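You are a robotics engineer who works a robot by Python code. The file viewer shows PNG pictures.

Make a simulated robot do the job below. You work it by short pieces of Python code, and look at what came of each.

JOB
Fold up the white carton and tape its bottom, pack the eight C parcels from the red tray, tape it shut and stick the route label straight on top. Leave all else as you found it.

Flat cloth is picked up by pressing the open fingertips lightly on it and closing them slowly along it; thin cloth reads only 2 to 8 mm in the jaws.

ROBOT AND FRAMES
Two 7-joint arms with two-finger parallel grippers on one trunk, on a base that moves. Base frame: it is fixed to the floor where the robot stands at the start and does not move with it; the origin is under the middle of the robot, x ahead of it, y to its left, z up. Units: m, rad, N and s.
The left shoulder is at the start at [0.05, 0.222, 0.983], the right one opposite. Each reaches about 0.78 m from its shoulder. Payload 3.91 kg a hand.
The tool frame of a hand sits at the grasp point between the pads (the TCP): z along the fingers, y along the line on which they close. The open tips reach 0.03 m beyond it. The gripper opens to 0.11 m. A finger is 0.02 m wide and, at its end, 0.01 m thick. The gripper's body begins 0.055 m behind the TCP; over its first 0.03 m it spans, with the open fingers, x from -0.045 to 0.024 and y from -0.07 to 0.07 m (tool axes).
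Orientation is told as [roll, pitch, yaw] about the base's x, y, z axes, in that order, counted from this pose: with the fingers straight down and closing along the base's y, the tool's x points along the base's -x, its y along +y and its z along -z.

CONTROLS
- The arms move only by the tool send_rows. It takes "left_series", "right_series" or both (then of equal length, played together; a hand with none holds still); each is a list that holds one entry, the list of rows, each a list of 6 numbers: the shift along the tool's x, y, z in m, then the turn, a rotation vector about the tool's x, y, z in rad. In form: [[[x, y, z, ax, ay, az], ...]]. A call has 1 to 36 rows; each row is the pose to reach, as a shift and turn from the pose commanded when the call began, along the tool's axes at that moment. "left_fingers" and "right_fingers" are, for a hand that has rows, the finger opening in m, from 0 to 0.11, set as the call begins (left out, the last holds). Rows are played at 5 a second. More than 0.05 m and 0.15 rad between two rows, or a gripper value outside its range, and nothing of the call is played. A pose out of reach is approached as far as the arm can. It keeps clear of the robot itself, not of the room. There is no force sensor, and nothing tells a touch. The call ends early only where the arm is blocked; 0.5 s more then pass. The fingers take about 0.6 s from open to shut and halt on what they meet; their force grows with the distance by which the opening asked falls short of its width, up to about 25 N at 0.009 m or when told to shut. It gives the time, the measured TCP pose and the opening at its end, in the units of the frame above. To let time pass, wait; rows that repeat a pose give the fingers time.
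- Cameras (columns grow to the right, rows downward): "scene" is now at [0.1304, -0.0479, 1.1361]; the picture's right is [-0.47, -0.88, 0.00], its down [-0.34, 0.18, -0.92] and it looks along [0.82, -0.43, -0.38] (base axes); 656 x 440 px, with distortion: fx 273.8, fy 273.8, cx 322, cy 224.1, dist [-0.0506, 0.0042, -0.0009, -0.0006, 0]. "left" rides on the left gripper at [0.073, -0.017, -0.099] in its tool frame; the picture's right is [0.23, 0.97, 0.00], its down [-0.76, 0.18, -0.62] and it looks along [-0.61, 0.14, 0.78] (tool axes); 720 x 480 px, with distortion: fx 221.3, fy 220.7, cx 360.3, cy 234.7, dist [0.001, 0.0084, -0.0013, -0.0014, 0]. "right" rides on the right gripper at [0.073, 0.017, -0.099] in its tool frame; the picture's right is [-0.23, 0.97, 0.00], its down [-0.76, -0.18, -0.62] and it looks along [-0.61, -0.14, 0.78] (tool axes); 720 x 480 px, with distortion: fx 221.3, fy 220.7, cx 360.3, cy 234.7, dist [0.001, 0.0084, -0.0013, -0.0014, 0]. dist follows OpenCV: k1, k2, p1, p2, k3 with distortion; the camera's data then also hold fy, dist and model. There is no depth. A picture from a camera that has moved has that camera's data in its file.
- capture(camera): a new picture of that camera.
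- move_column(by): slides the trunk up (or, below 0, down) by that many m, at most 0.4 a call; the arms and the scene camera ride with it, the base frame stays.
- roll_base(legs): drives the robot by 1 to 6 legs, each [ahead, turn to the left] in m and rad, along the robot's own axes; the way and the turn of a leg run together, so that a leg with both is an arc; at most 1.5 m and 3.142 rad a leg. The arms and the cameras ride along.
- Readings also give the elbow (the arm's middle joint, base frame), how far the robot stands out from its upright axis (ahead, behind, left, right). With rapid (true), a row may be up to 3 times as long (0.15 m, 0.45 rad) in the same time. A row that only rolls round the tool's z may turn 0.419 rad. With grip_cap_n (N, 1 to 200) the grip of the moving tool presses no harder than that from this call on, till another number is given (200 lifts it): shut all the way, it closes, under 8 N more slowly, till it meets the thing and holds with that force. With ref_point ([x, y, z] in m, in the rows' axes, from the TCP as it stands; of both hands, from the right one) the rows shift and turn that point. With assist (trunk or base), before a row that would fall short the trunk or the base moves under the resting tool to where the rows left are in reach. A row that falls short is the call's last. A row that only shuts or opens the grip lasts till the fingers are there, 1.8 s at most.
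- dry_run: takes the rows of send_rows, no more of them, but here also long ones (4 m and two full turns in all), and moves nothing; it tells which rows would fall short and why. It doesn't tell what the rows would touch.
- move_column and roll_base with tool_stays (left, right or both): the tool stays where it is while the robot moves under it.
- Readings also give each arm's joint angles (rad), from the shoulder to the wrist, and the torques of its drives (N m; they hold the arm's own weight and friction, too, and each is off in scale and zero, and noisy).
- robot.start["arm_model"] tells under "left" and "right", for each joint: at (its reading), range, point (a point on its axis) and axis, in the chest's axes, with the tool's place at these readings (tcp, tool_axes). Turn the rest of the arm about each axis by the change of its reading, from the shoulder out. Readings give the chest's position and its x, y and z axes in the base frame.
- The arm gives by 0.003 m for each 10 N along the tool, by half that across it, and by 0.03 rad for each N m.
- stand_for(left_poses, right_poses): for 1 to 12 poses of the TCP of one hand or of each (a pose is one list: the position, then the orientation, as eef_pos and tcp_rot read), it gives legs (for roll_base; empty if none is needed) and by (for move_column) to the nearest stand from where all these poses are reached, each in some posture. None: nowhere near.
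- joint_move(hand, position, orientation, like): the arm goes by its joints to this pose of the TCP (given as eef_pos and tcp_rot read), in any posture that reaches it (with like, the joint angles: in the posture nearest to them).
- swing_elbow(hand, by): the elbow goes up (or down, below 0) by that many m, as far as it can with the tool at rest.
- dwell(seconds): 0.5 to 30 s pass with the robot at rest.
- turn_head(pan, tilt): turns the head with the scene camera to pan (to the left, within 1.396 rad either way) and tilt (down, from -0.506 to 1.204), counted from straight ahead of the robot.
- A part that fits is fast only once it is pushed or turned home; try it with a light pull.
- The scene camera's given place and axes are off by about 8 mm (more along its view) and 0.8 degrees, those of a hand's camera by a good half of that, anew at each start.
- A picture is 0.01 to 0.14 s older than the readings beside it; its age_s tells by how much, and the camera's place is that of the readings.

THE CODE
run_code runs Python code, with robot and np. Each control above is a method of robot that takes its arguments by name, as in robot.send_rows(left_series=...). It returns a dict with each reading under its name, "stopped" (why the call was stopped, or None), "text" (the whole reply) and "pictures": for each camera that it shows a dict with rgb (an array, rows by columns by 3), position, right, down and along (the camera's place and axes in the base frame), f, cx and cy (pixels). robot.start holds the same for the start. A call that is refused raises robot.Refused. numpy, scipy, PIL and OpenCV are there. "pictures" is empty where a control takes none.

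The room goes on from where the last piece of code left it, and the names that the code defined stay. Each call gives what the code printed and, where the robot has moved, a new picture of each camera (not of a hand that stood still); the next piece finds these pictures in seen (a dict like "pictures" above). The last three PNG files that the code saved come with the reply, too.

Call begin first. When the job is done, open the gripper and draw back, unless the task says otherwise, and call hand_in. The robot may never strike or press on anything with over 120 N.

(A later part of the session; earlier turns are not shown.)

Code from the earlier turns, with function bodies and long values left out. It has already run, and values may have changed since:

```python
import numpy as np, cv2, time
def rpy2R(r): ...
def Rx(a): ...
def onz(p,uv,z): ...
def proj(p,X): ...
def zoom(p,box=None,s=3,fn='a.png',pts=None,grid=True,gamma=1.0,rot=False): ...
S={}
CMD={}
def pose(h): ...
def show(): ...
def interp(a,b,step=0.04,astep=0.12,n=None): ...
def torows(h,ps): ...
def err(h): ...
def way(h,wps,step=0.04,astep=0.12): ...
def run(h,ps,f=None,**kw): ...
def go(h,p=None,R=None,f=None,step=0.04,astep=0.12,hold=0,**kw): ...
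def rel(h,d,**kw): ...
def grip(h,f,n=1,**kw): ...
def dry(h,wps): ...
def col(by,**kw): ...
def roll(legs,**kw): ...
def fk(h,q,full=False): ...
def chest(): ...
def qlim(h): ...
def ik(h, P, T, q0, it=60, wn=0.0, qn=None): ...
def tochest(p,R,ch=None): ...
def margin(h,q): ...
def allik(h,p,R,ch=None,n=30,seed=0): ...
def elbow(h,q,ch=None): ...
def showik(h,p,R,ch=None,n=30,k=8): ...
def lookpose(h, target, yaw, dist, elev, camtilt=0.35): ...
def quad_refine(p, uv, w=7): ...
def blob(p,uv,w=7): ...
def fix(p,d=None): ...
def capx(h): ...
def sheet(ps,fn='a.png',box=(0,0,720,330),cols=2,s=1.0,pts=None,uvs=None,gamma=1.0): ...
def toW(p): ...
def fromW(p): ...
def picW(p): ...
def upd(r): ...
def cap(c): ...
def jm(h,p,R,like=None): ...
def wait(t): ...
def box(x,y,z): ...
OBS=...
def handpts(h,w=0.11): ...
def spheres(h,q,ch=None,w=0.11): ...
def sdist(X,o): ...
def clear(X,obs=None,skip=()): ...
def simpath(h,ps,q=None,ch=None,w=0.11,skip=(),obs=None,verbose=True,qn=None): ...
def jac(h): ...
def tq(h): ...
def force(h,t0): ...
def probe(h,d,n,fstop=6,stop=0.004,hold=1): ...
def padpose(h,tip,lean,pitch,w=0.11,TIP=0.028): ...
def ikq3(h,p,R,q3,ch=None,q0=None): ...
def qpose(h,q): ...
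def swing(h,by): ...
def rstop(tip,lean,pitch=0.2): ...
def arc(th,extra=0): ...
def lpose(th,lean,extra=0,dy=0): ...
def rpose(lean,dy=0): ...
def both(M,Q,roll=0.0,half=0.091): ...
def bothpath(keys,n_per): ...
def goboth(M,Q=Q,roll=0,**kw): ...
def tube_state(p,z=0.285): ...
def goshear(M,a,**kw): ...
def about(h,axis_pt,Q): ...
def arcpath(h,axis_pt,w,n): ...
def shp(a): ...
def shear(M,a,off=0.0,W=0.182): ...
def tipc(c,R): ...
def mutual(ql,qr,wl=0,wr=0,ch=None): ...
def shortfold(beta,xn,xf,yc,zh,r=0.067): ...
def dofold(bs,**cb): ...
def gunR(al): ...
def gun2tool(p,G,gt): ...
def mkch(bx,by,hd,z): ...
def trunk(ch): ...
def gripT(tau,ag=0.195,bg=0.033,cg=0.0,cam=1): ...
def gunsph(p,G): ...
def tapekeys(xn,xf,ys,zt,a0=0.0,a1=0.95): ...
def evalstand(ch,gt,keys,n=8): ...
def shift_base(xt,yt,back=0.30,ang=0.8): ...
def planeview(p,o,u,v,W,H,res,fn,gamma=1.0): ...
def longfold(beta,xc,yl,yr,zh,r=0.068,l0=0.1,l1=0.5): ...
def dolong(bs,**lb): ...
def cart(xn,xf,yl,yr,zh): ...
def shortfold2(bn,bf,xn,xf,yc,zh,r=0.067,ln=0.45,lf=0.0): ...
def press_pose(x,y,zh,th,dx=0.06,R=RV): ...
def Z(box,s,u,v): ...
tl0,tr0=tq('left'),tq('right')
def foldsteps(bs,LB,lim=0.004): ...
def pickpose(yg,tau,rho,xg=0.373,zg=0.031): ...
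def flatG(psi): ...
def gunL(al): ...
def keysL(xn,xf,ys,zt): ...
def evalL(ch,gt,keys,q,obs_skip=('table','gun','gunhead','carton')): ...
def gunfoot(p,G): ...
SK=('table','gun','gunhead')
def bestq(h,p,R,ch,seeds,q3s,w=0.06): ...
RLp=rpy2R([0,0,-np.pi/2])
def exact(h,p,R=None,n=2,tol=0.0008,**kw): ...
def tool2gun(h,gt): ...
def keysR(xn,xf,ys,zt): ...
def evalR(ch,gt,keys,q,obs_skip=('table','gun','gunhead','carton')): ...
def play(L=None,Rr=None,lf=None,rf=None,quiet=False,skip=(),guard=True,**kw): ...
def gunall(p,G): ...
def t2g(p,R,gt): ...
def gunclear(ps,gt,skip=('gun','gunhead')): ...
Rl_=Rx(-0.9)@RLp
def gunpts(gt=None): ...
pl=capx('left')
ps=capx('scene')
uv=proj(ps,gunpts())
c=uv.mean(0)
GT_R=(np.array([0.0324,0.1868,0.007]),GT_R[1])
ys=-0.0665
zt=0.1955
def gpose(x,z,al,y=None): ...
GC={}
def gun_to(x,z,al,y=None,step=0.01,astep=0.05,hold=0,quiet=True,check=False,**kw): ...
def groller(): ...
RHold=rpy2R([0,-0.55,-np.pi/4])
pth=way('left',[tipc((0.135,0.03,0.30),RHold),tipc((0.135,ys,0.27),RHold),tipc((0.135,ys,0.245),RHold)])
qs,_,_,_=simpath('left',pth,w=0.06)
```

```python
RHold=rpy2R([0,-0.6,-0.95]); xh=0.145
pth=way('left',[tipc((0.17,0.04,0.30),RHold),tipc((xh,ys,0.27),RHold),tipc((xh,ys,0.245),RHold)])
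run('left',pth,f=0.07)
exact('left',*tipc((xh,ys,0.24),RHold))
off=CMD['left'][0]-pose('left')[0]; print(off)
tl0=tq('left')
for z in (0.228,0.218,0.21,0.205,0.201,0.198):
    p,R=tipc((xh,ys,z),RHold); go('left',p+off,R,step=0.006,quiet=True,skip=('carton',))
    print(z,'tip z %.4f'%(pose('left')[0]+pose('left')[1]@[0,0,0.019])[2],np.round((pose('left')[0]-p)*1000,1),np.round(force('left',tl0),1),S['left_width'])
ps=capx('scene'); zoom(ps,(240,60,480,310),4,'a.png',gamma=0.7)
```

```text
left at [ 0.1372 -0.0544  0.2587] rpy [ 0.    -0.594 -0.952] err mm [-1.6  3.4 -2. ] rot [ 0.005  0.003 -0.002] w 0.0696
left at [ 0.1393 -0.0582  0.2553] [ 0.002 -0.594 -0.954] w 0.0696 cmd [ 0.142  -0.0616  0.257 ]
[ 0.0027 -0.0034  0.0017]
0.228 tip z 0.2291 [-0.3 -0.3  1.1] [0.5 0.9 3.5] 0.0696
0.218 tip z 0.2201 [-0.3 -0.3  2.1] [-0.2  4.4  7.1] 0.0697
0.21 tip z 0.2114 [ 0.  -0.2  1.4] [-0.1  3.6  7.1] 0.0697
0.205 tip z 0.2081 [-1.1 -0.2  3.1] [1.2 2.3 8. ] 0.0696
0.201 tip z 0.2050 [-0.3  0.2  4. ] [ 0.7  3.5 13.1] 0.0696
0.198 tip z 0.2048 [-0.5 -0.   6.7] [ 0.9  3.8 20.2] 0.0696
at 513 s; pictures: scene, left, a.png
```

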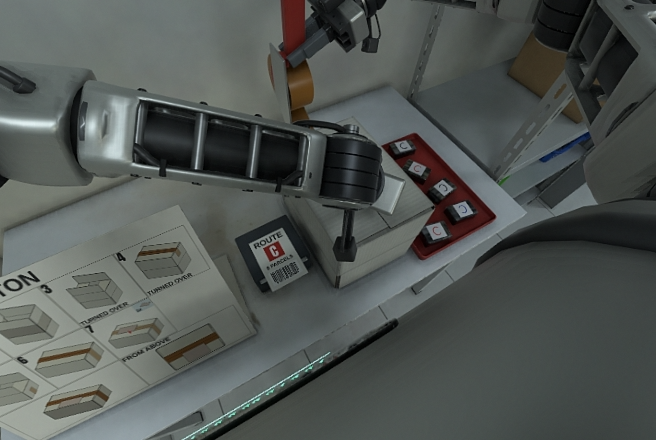

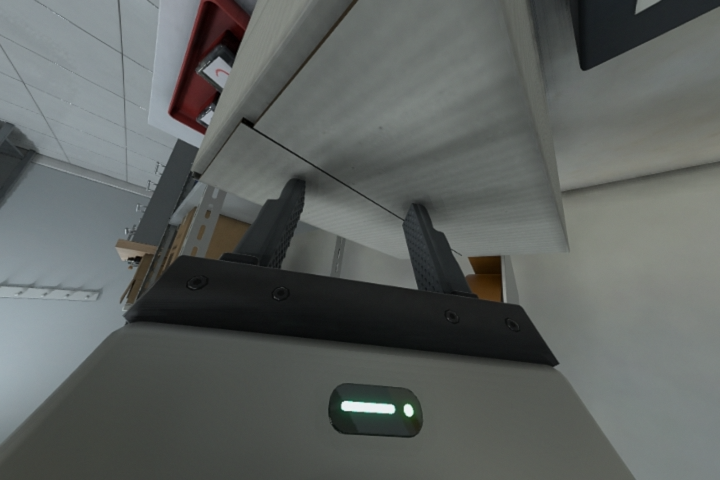

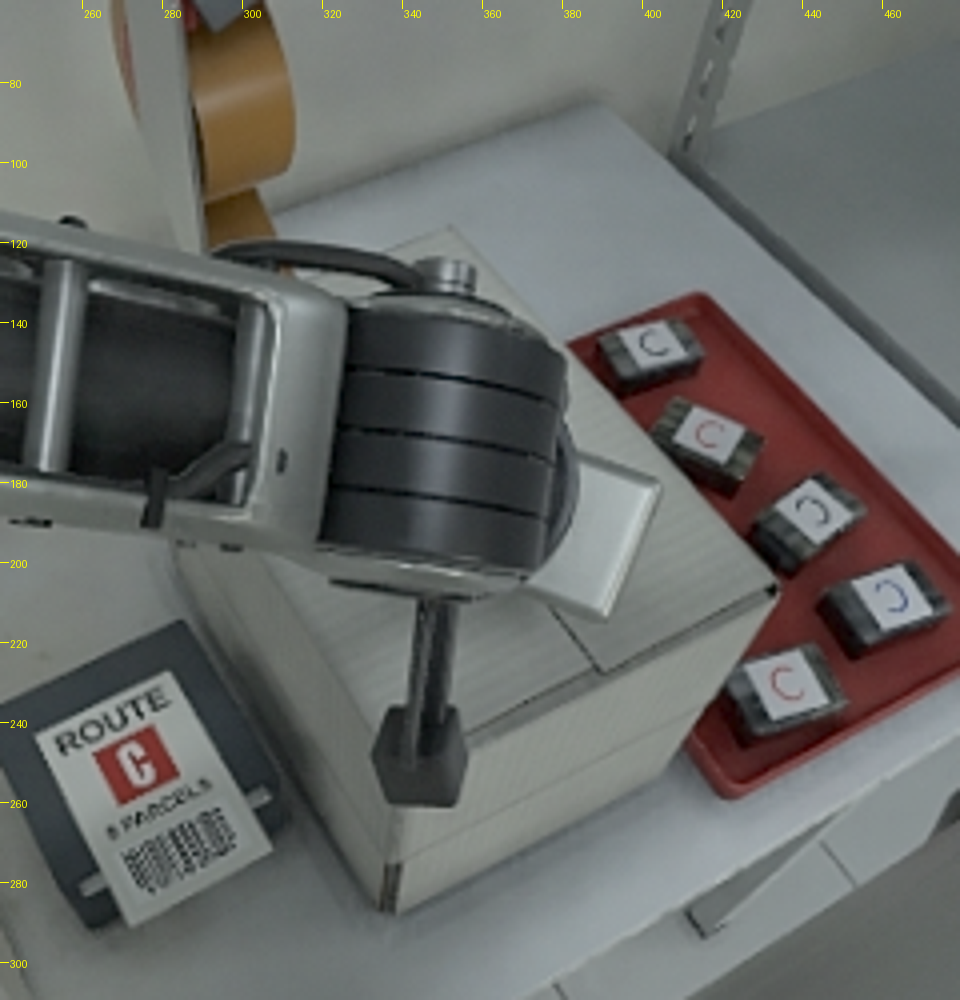

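```python
p,R=tipc((xh,ys,0.1995),RHold); go('left',p+off,R,quiet=True,skip=('carton',)); print(np.round(force('left',tl0),1))
pl=capx('left'); ps=capx('scene'); show()
zoom(pl,(220,100,600,310),4,'a.png',gamma=0.7,pts=proj(pl,[[0.069,ys,zt],[0.2,ys,zt],[0.325,ys,zt],[0.329,0.024,zt],[0.3245,-0.157,zt]]))
print(onz(ps,(390.3,227),zt))
gun_to(0.346,0.141,0.1,step=0.008); print(groller())
```

```text
[ 1.7 -0.1 14.5]
left [ 0.1384 -0.0576  0.2204] [ 0.    -0.606 -0.955] w 0.0696 q [1.623, -0.276, -1.929, 1.707, 0.934, -0.951, 1.332] elb [0.1639 0.2871 0.4837]
right [ 0.3828 -0.0728  0.3296] [-0.234 -1.108  1.779] w 0.0215 q [1.536, 0.857, -1.751, 1.03, -0.328, 1.295, 1.377] elb [ 0.0937 -0.2743  0.4632]
base [-0.1688  0.1652 -0.002 ] chest [-0.1696  0.1617  0.475 ] travel [-0.473, 0.01] t 512.8
[ 0.0695 -0.0675  0.1955]
(array([ 0.3456, -0.0674,  0.1405]), 0.103)
at 514 s; pictures: scene, right, a.png
```

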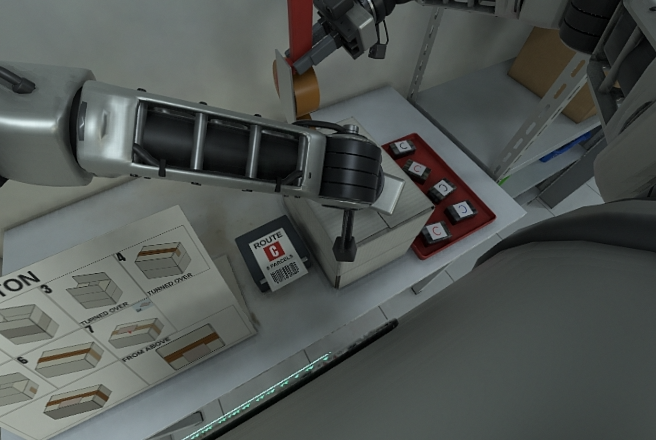

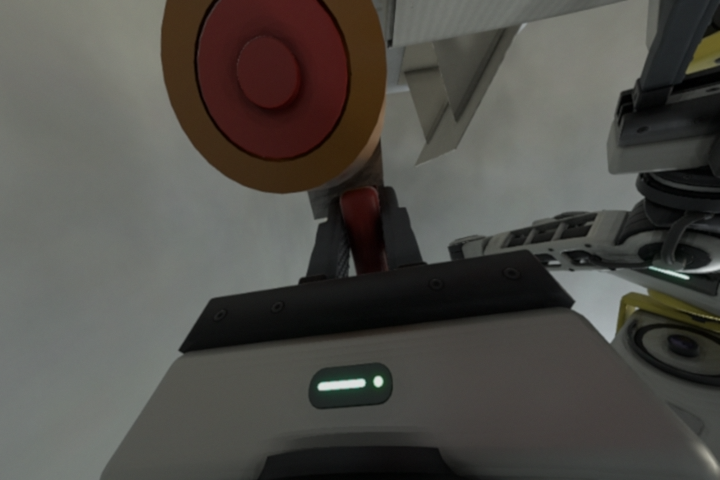

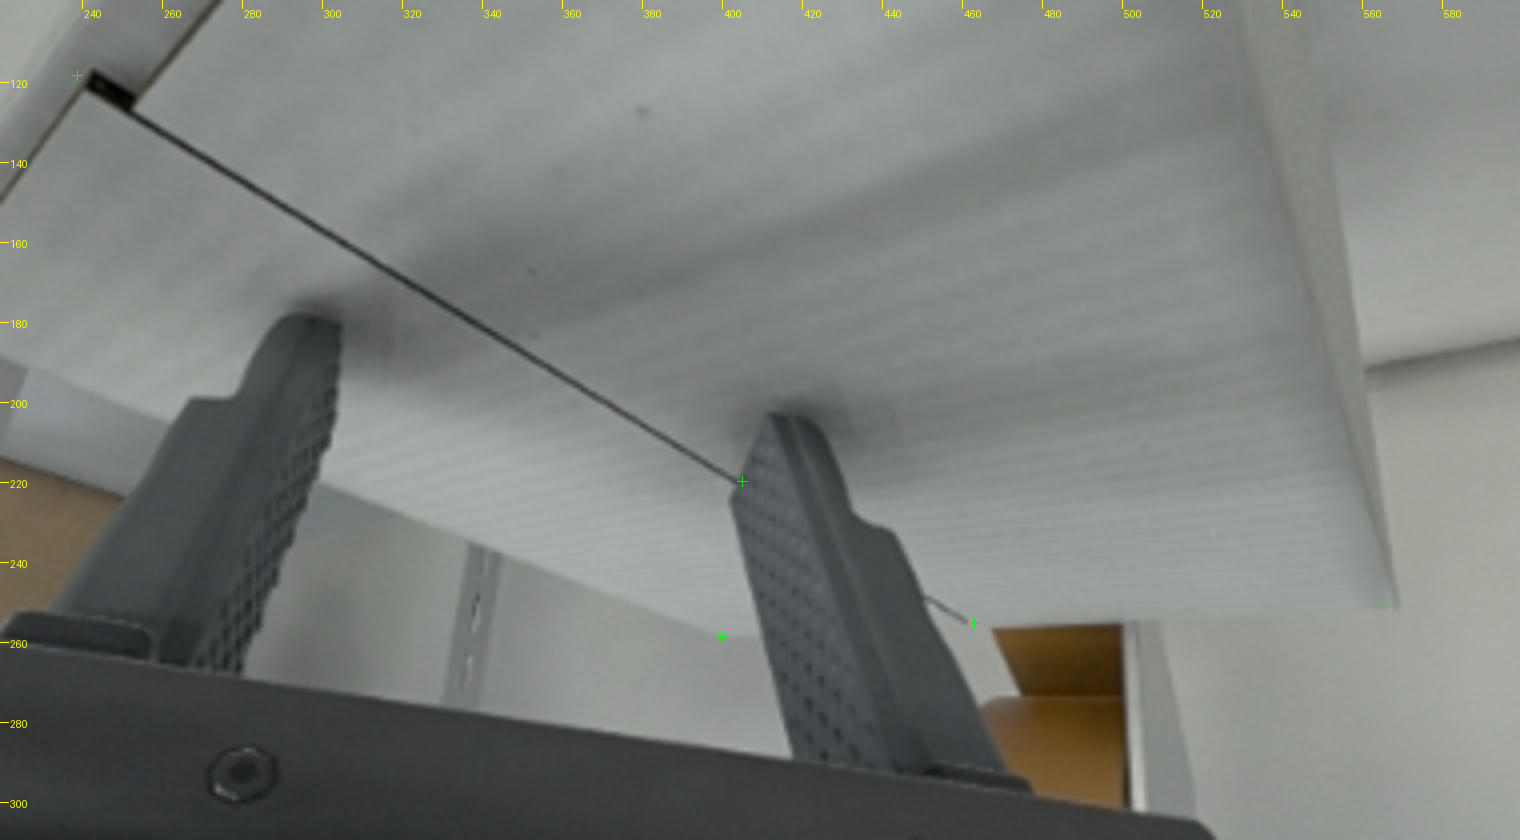

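```python
ys=-0.067
def gjac():
    c,C=chest(); p,R,pts,ax=fk('right',S['right_joint angles'],True)
    pr_=C.T@(tool2gun('right',GT_R)[0]-c)
    return C@np.cross(ax,pr_-pts).T
WJ=np.array([0.4,0.4,0.7,0.7,1.5,1.5,1.5])
def gforce(t0): return -np.linalg.lstsq(gjac().T*WJ[:,None],(tq('right')-t0)*WJ,rcond=None)[0]
def gstat(tag=''):
    p,al=groller(); e=(p-np.array([GC['x'],ys,GC['z']]))*1000
    print(tag,'cmd x %.4f z %.4f al %.2f'%(GC['x'],GC['z'],GC['al']),'err mm',np.round(e,1),'dal %.3f'%(al-GC['al']),'F',np.round(gforce(tr0),1),'w',S['right_width'],'FL',np.round(force('left',tl0),1))
gun_to(0.344,0.141,0.1); tr0=tq('right'); gstat()
for x in (0.342,0.340,0.338,0.336,0.334):
    gun_to(x,0.141,0.1,hold=1); gstat()
    if gforce(tr0)[0]>3.5: break
```

```text
cmd x 0.3440 z 0.1410 al 0.10 err mm [ 3.  -0.6  0.8] dal 0.008 F [-0. -0. -0.] w 0.0215 FL [ 1.1  2.4 16.7]
 cmd x 0.3420 z 0.1410 al 0.10 err mm [ 3.2 -0.8  0.1] dal 0.016 F [1.5 0.2 0.3] w 0.0215 FL [ 0.8  3.7 17.8]
 cmd x 0.3400 z 0.1410 al 0.10 err mm [ 4.6 -0.8 -1. ] dal 0.020 F [2.2 0.3 0.1] w 0.0215 FL [ 0.7  3.1 17.1]
 cmd x 0.3380 z 0.1410 al 0.10 err mm [6.5 0.6 0. ] dal 0.025 F [ 2.8 -0.2  0.5] w 0.0215 FL [ 0.6  2.9 17.3]
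 cmd x 0.3360 z 0.1410 al 0.10 err mm [7.2 0.4 0.4] dal 0.031 F [ 3.5  0.3 -0. ] w 0.0219 FL [ 0.9  2.3 16.4]
at 517 s; pictures: scene, right
```

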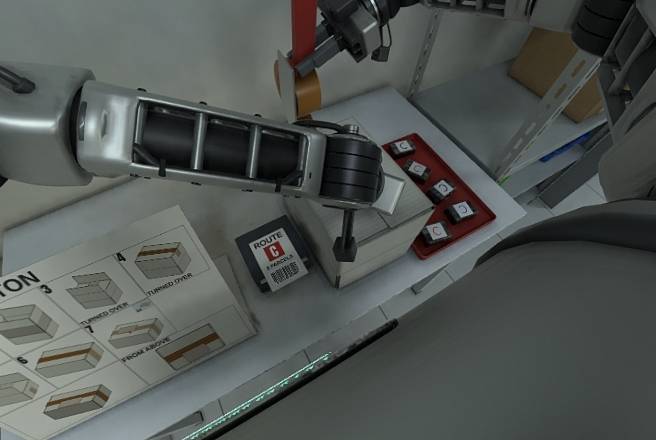

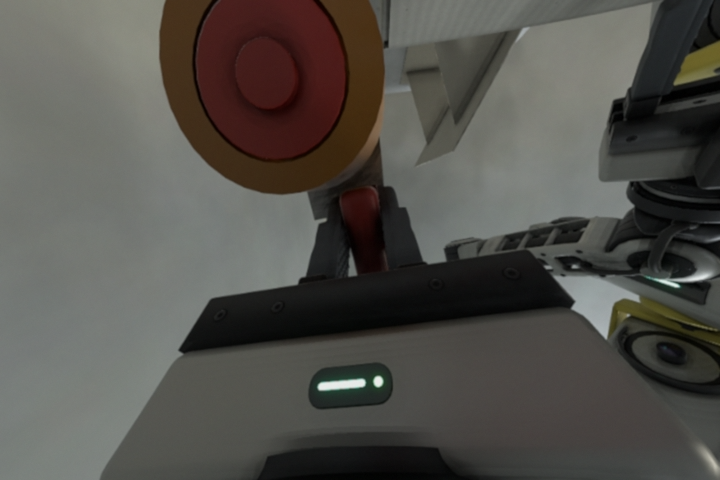

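```python
pr=capx('right')
pts=[[x,y,zt] for x in (0.325,0.330,0.335) for y in (0.024,-0.01,-0.04)]
zoom(pr,(340,0,470,100),10,'a.png',gamma=0.6,pts=proj(pr,pts)); print(np.round(proj(pr,pts),1))
d=tq('right')-tr0; print(np.round(d,2)); print(np.round(-np.linalg.lstsq(jac('right').T,d,rcond=None)[0],2))
```

```text
[[393.7  52.6]
 [395.6  25.3]
 [398.2 -10.9]
 [387.9  53.4]
 [388.6  26.5]
 [389.6  -9.2]
 [382.1  54.3]
 [381.6  27.6]
 [381.   -7.6]]
[-1.35 -0.25 -0.8   0.76 -0.02  1.03  0.57]
[ 1.46  0.36  0.55 -0.13 -0.76 -0.45]
at 517 s; pictures: a.png
```

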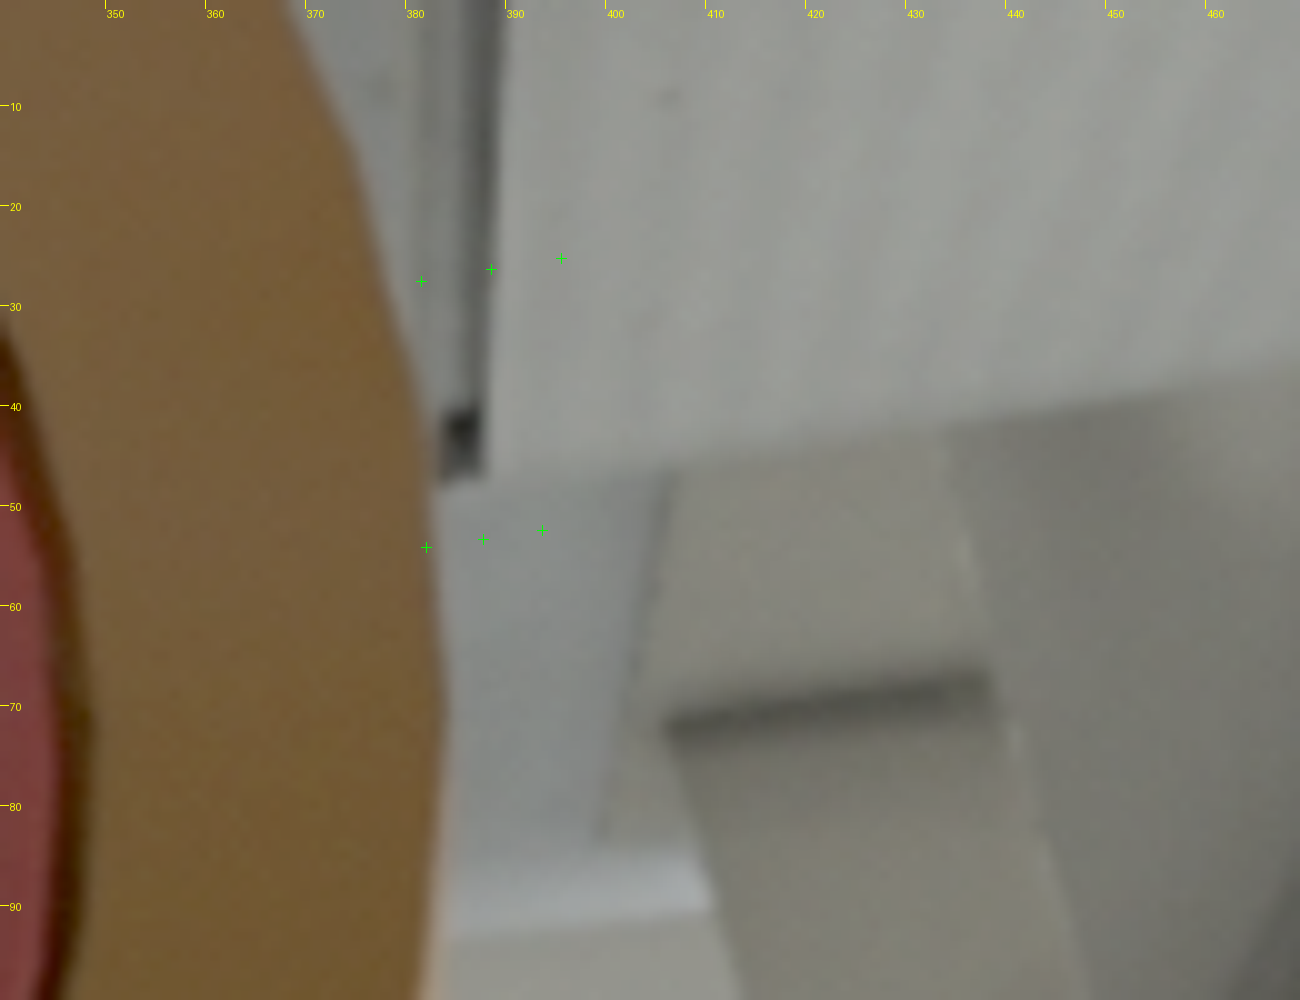

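```python
xf=0.3345
wait(0.5)
for z in (0.146,0.154,0.164,0.176):
    gun_to(0.337,z,0.1,step=0.005); gstat()
pl=capx('left'); pr=capx('right')
zoom(pr,(140,0,470,220),4,'a.png',gamma=0.6)
```

```text
cmd x 0.3370 z 0.1460 al 0.10 err mm [ 7.4 -0.7 -1.5] dal 0.025 F [ 2.9 -0.2 -0.3] w 0.0219 FL [ 0.9  2.7 17.3]
 cmd x 0.3370 z 0.1540 al 0.10 err mm [ 6.4 -0.8 -0.5] dal 0.026 F [ 2.6 -0.4  0. ] w 0.0219 FL [ 0.3  4.  18.1]
 cmd x 0.3370 z 0.1640 al 0.10 err mm [ 6.4 -0.6  0. ] dal 0.029 F [ 3.  -0.3 -0.1] w 0.0219 FL [ 0.7  3.3 17.3]
 cmd x 0.3370 z 0.1760 al 0.10 err mm [ 7.1 -1.3 -0.1] dal 0.026 F [ 2.3 -0.7  0.1] w 0.0219 FL [ 0.5  3.2 17.3]
at 520 s; pictures: scene, right, a.png
```

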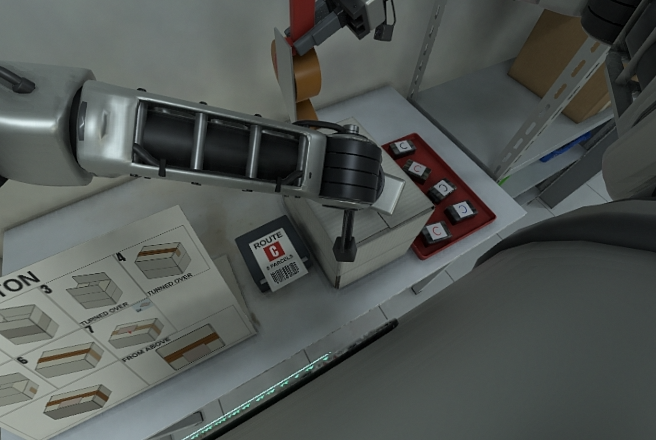

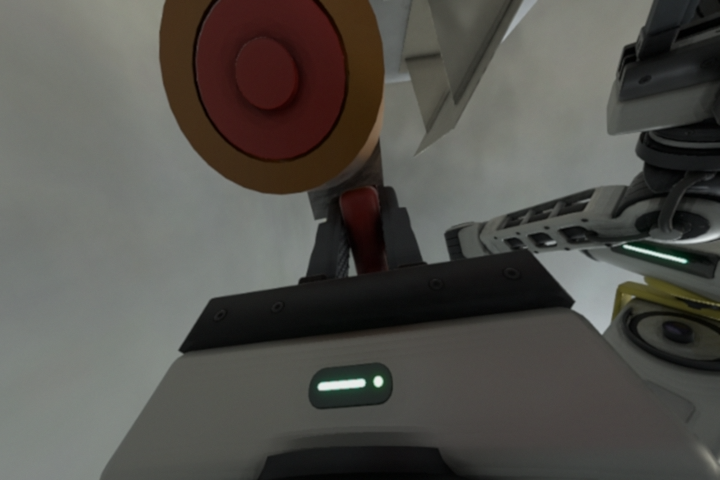

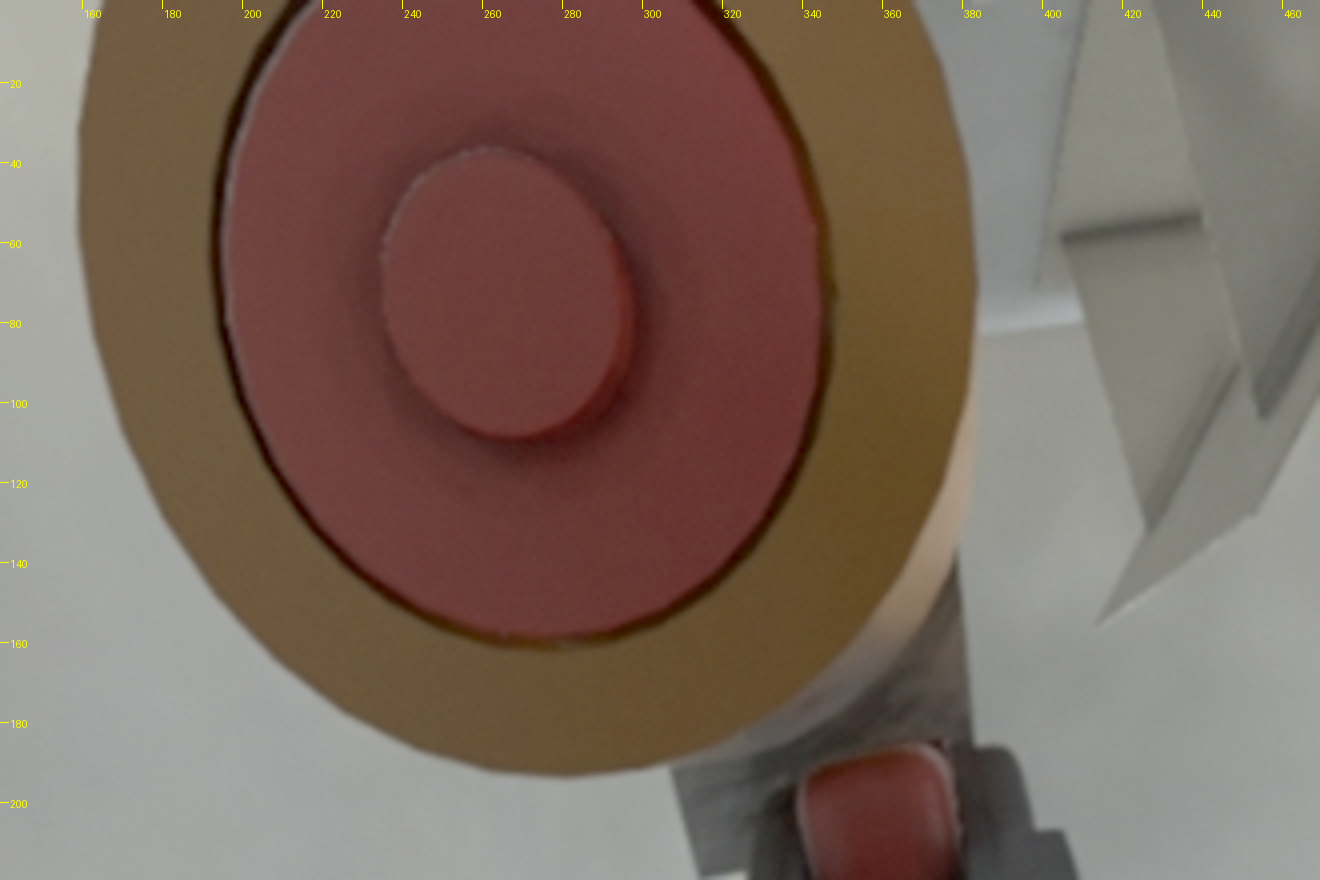

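```python
for x,z in ((0.337,0.186),(0.336,0.195),(0.334,0.200),(0.330,0.2035),(0.324,0.205),(0.316,0.2055),(0.305,0.2055)):
    gun_to(x,z,0.1,step=0.005); gstat()
pl=capx('left'); ps=capx('scene')
zoom(pl,(400,200,560,310),9,'a.png',gamma=0.6)
zoom(ps,(250,40,400,170),8,'b.png',gamma=0.6)
```

```text
cmd x 0.3370 z 0.1860 al 0.10 err mm [ 6.6 -0.8  0.1] dal 0.029 F [ 2.5 -0.1 -0.2] w 0.0219 FL [ 0.3  2.7 17. ]
 cmd x 0.3360 z 0.1950 al 0.10 err mm [2.4 0.1 1.2] dal 0.013 F [ 0.6 -0.8  3.6] w 0.0219 FL [ 1.1  2.5 16.7]
 cmd x 0.3340 z 0.2000 al 0.10 err mm [ 3.1  0.  -0.6] dal 0.010 F [0.3 0.1 1.5] w 0.0219 FL [ 0.5  3.4 17.6]
 cmd x 0.3300 z 0.2035 al 0.10 err mm [-0.7  1.   0.8] dal 0.001 F [-1.4 -0.8  3.1] w 0.0219 FL [ 0.8  2.7 16.5]
 cmd x 0.3240 z 0.2050 al 0.10 err mm [-1.4 -0.2 -1.1] dal -0.002 F [-2.2 -0.1 -0.1] w 0.0219 FL [ 0.4  3.6 17.1]
 cmd x 0.3160 z 0.2055 al 0.10 err mm [-0.7  0.2  0.1] dal -0.002 F [-2.1 -0.7  0.5] w 0.0219 FL [ 1.   2.9 16.7]
 cmd x 0.3050 z 0.2055 al 0.10 err mm [ 0.3  0.4 -0.3] dal -0.002 F [-2.3 -1.3  1.8] w 0.0219 FL [ 0.9  2.2 16.5]
at 526 s; pictures: scene, right, a.png, b.png
```

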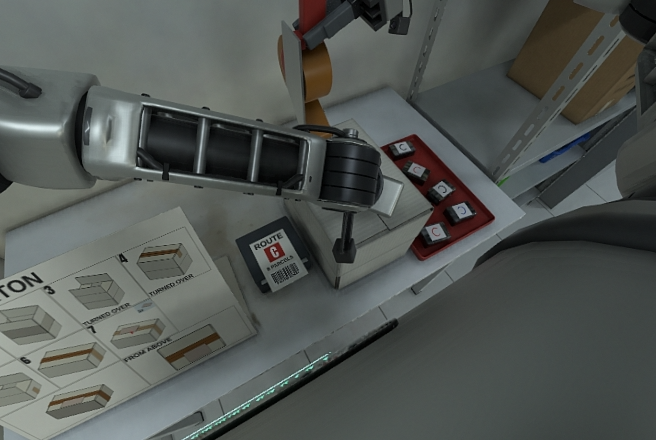

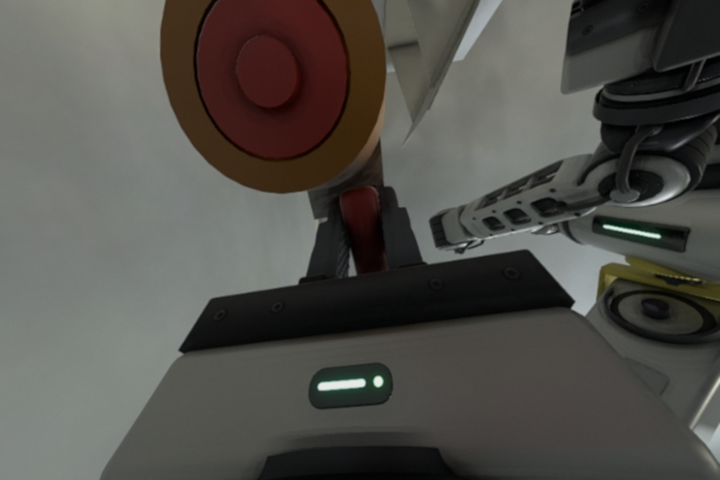

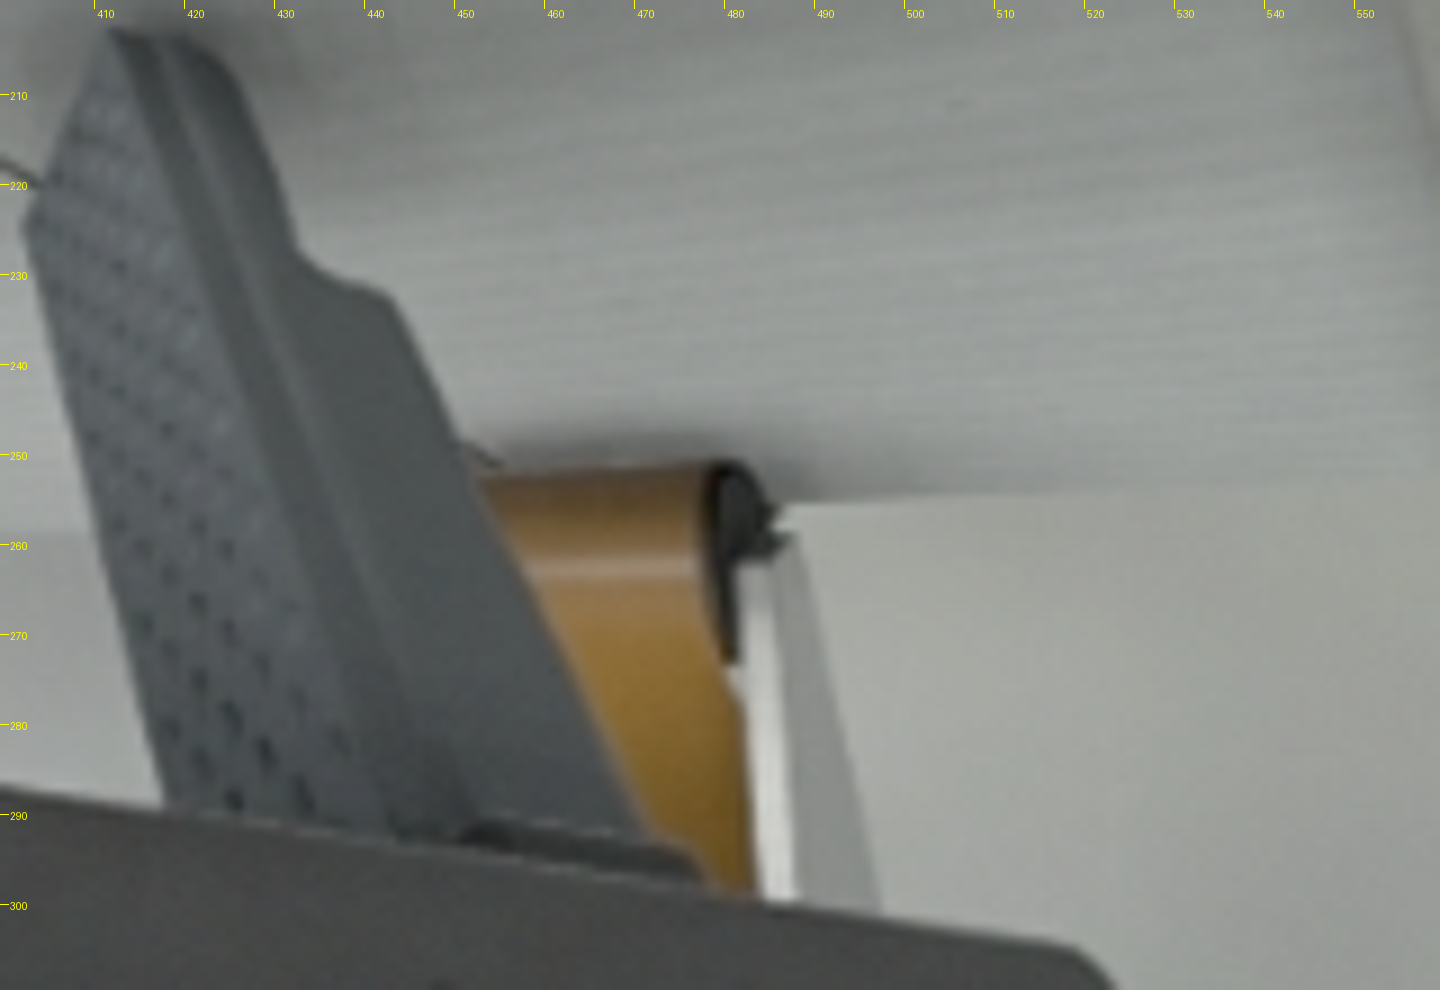

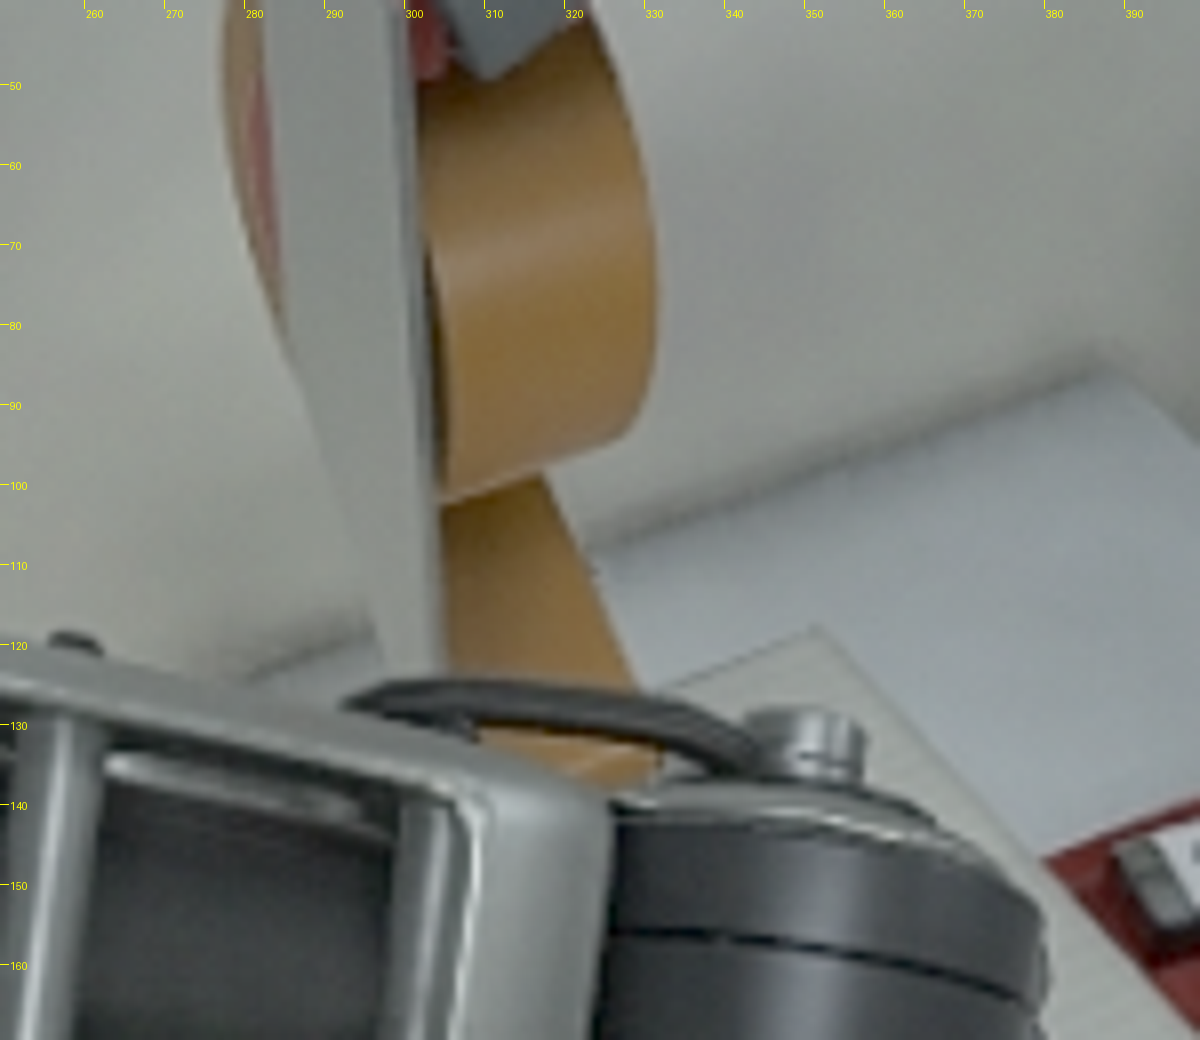

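```python
tr0=tq('right')
for z in (0.204,0.2025,0.201):
    gun_to(0.305,z,0.1); gstat()
HOLD_CMD=(CMD['left'][0].copy(),CMD['left'][1].copy())
rel('left',(0,0,0.012),step=0.004,skip=('carton',),quiet=True); gstat()
rel('left',(0,0,0.05),step=0.02,skip=('carton',),quiet=True); gstat()
go('left',(0.20,0.10,0.33),Rx(-0.5)@RLp,f=0.11)
ps=capx('scene'); zoom(ps,(250,40,440,240),6,'b.png',gamma=0.6)
```

```text
cmd x 0.3050 z 0.2040 al 0.10 err mm [-1.   1.  -0.1] dal -0.001 F [0.1 0.1 0.7] w 0.0219 FL [ 1.   3.5 17. ]
 cmd x 0.3050 z 0.2025 al 0.10 err mm [-1.5  1.1  2.3] dal -0.001 F [0.2 0.6 2.5] w 0.0219 FL [ 0.9  4.5 18.3]
 cmd x 0.3050 z 0.2010 al 0.10 err mm [-1.5  1.   3.7] dal -0.002 F [0.2 0.2 6. ] w 0.0219 FL [ 1.   4.1 17.9]
 cmd x 0.3050 z 0.2010 al 0.10 err mm [-0.9  0.3  3.3] dal -0.004 F [0.1 0.9 6.4] w 0.0219 FL [1.2 2.1 0.4]
 cmd x 0.3050 z 0.2010 al 0.10 err mm [-0.9  0.3  3.3] dal -0.004 F [0.1 0.7 6.5] w 0.0219 FL [0.6 2.7 1.6]
left at [0.1986 0.1032 0.3284] rpy [-0.007 -0.496 -1.572] err mm [-1.4  3.2 -1.6] rot [ 0.004  0.006 -0.005] w 0.1096
at 531 s; pictures: scene, left, b.png
```

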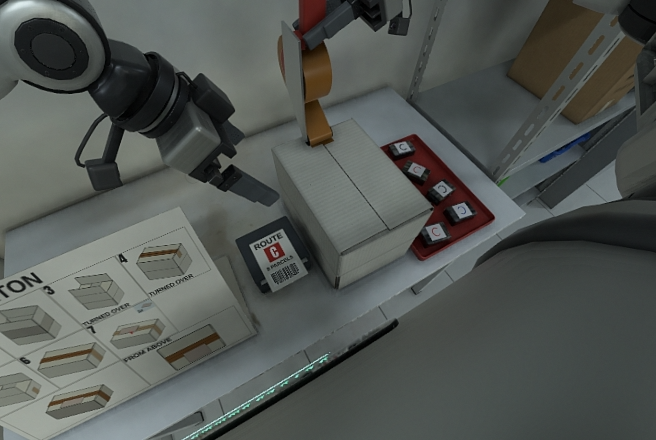

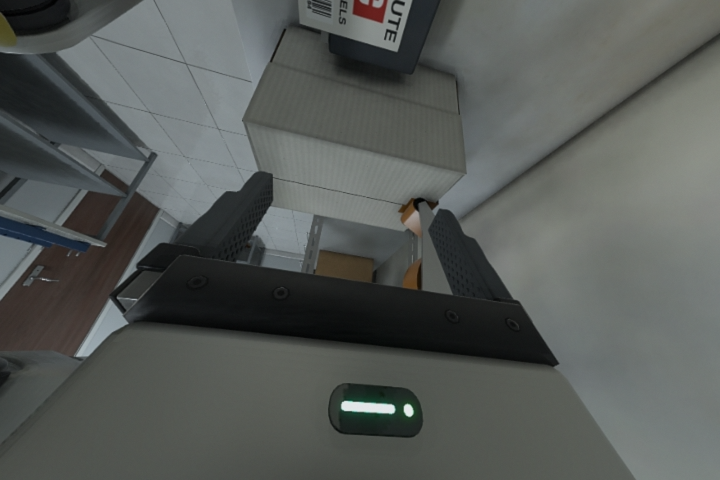

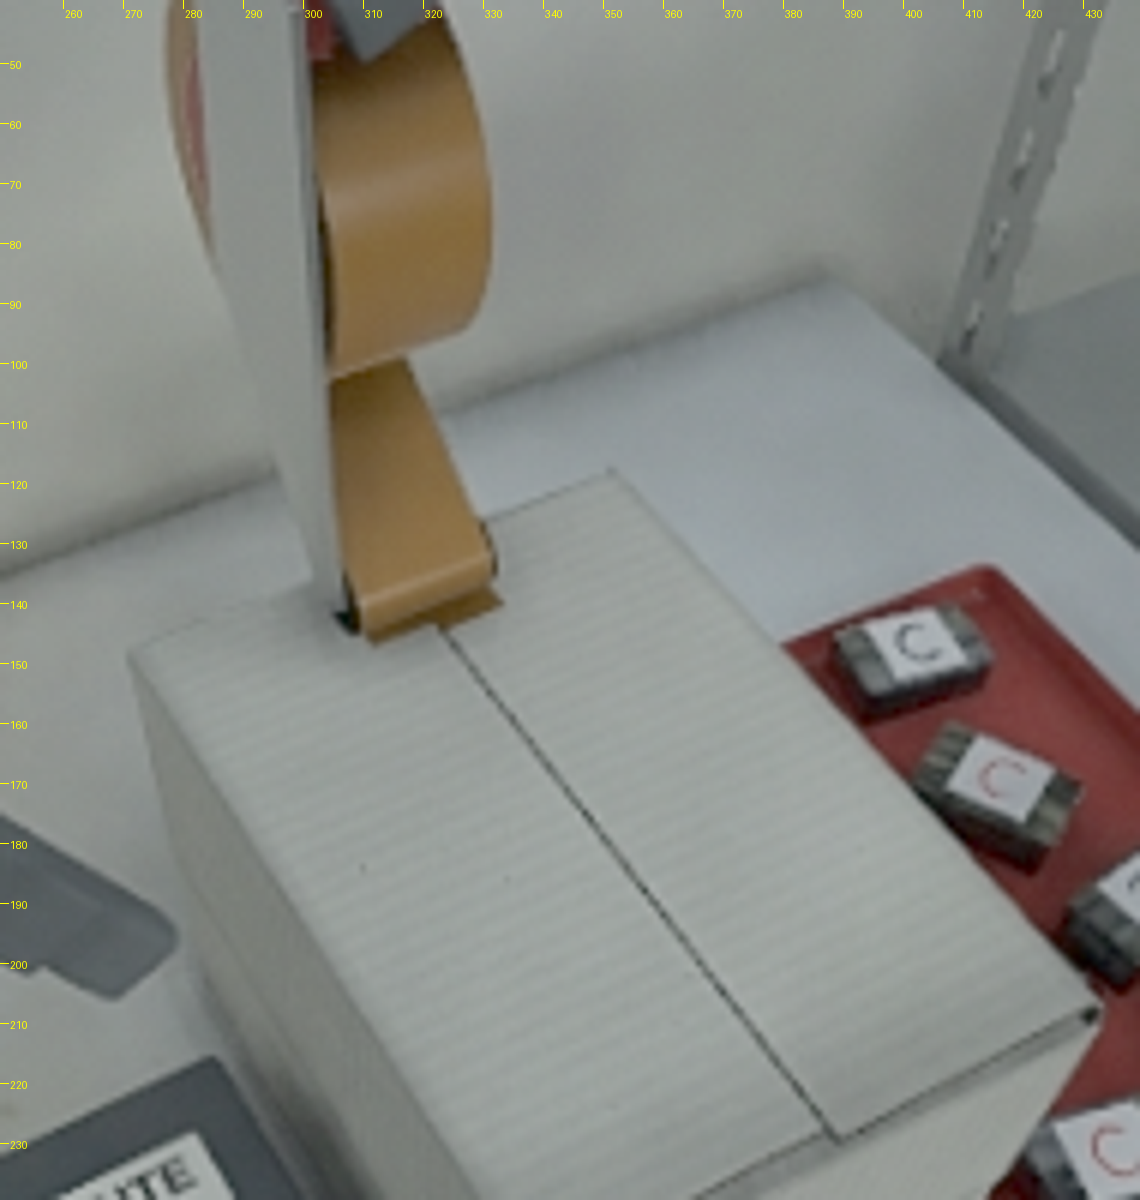

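```python
pl=capx('left'); zoom(pl,(370,150,490,260),10,'a.png',gamma=0.6)
Rq=rpy2R([0,0,-2.6])
pth=way('left',[((0.28,0.11,0.33),rpy2R([0,0,-2.0])),((0.345,0.10,0.27),Rq)])
qs,_,_,_=simpath('left',pth,w=0.11); 
Xg=gunall(*tool2gun('right',GT_R))
def dsph(A,B): return float((np.linalg.norm(A[:,None,:3]-B[None,:,:3],axis=2)-A[:,None,3]-B[None,:,3]).min())
print(min(mutual(q,np.array(S['right_joint angles']),0.11,0.022) for q in qs),min(dsph(spheres('left',q),Xg) for q in qs))
run('left',pth); gstat()
pl=capx('left')
planeview(pl,(0.3345,-0.16,0.20),(0,1,0),(0,0,-1),0.19,0.2,0.0003,'b.png',gamma=0.6);
```

```text
left n 11 ikerr 0.000 margin 0.29 clear (0.062, 'card', 7) q [ 1.65 -0.11 -1.81  0.92  1.78 -1.43 -1.6 ]
0.06886804308093765 0.05489999016984144
left at [0.3436 0.1022 0.2684] rpy [-0.004 -0.001 -2.606] err mm [-1.4  2.2 -1.6] rot [ 0.003  0.003 -0.006] w 0.1096
 cmd x 0.3050 z 0.2010 al 0.10 err mm [-0.7  0.1  3.3] dal -0.003 F [0.  0.2 7.8] w 0.0219 FL [ 1.9 -0.9 -8.8]
at 534 s; pictures: scene, left, a.png, b.png
```

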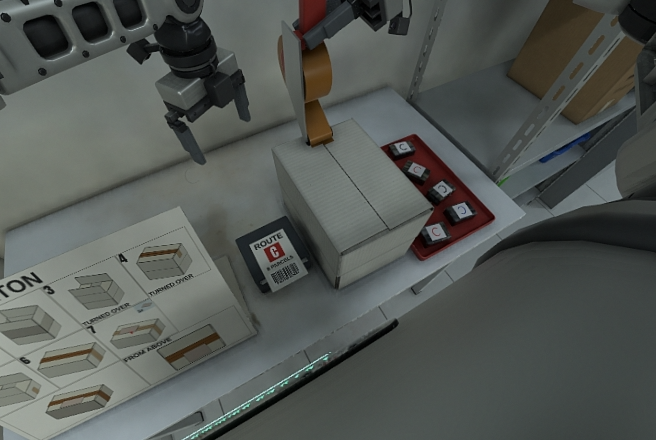

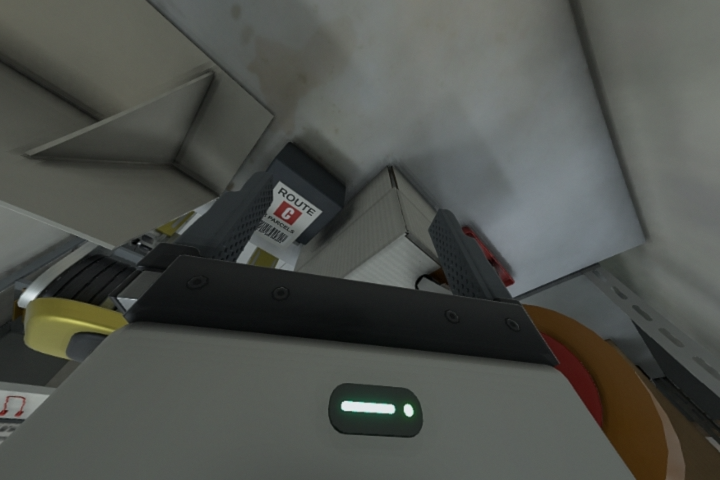

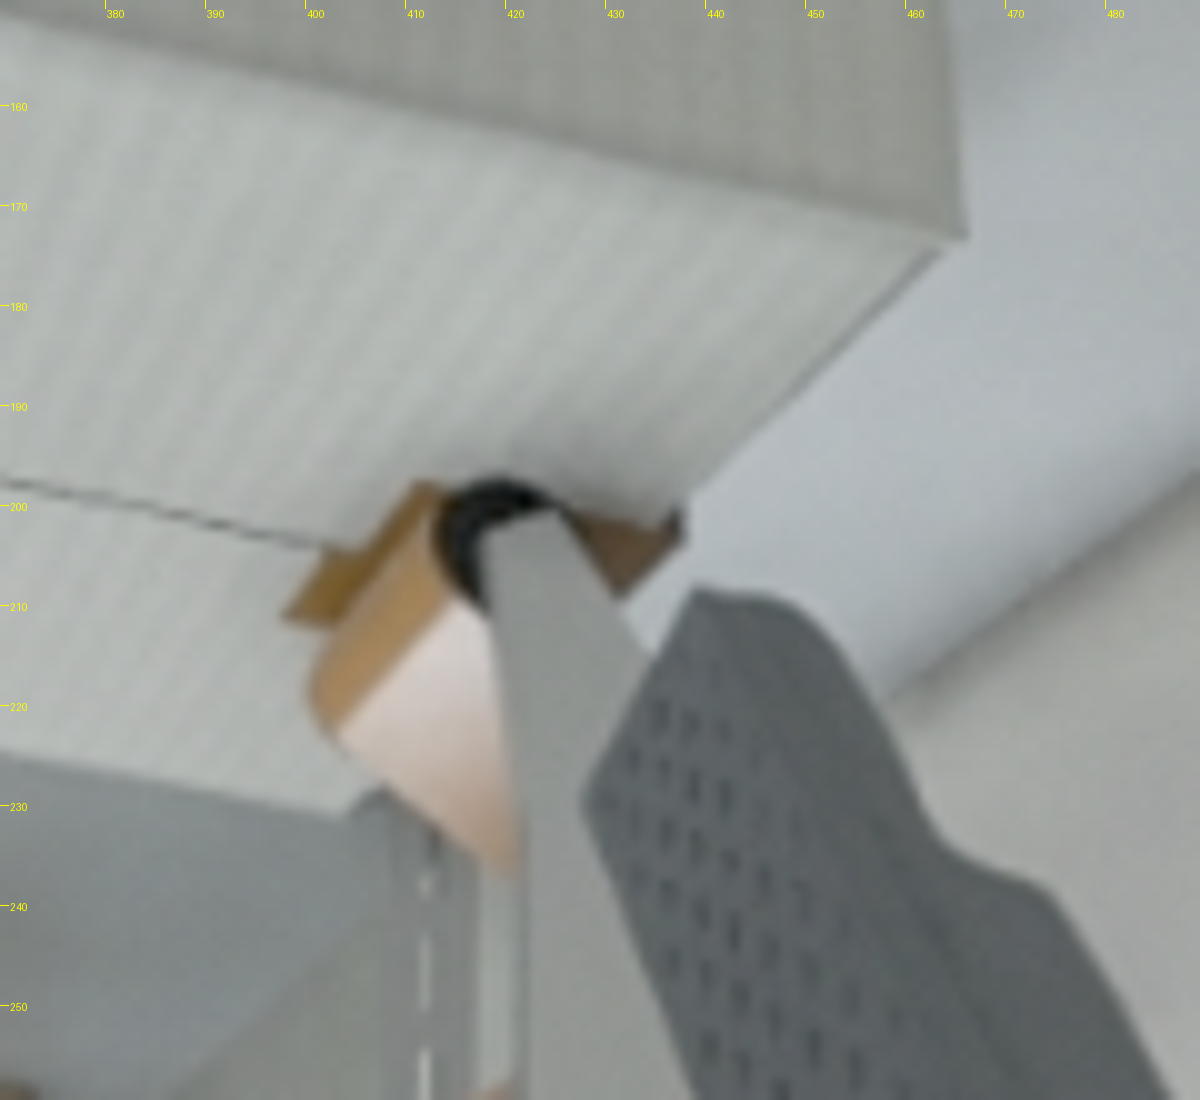

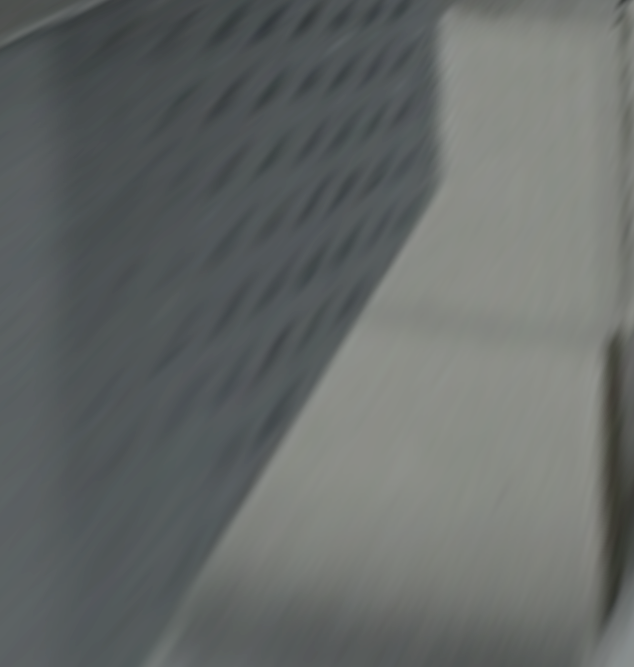

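```python
grip('left',0.0,n=4,quiet=True)
pl=capx('left')
zoom(pl,(370,150,520,300),8,'a.png',gamma=0.6)
planeview(pl,(0.3345,-0.16,0.20),(0,1,0),(0,0,-1),0.19,0.2,0.0003,'b.png',gamma=0.6);
```

```text
at 536 s; pictures: scene, left, a.png, b.png
```

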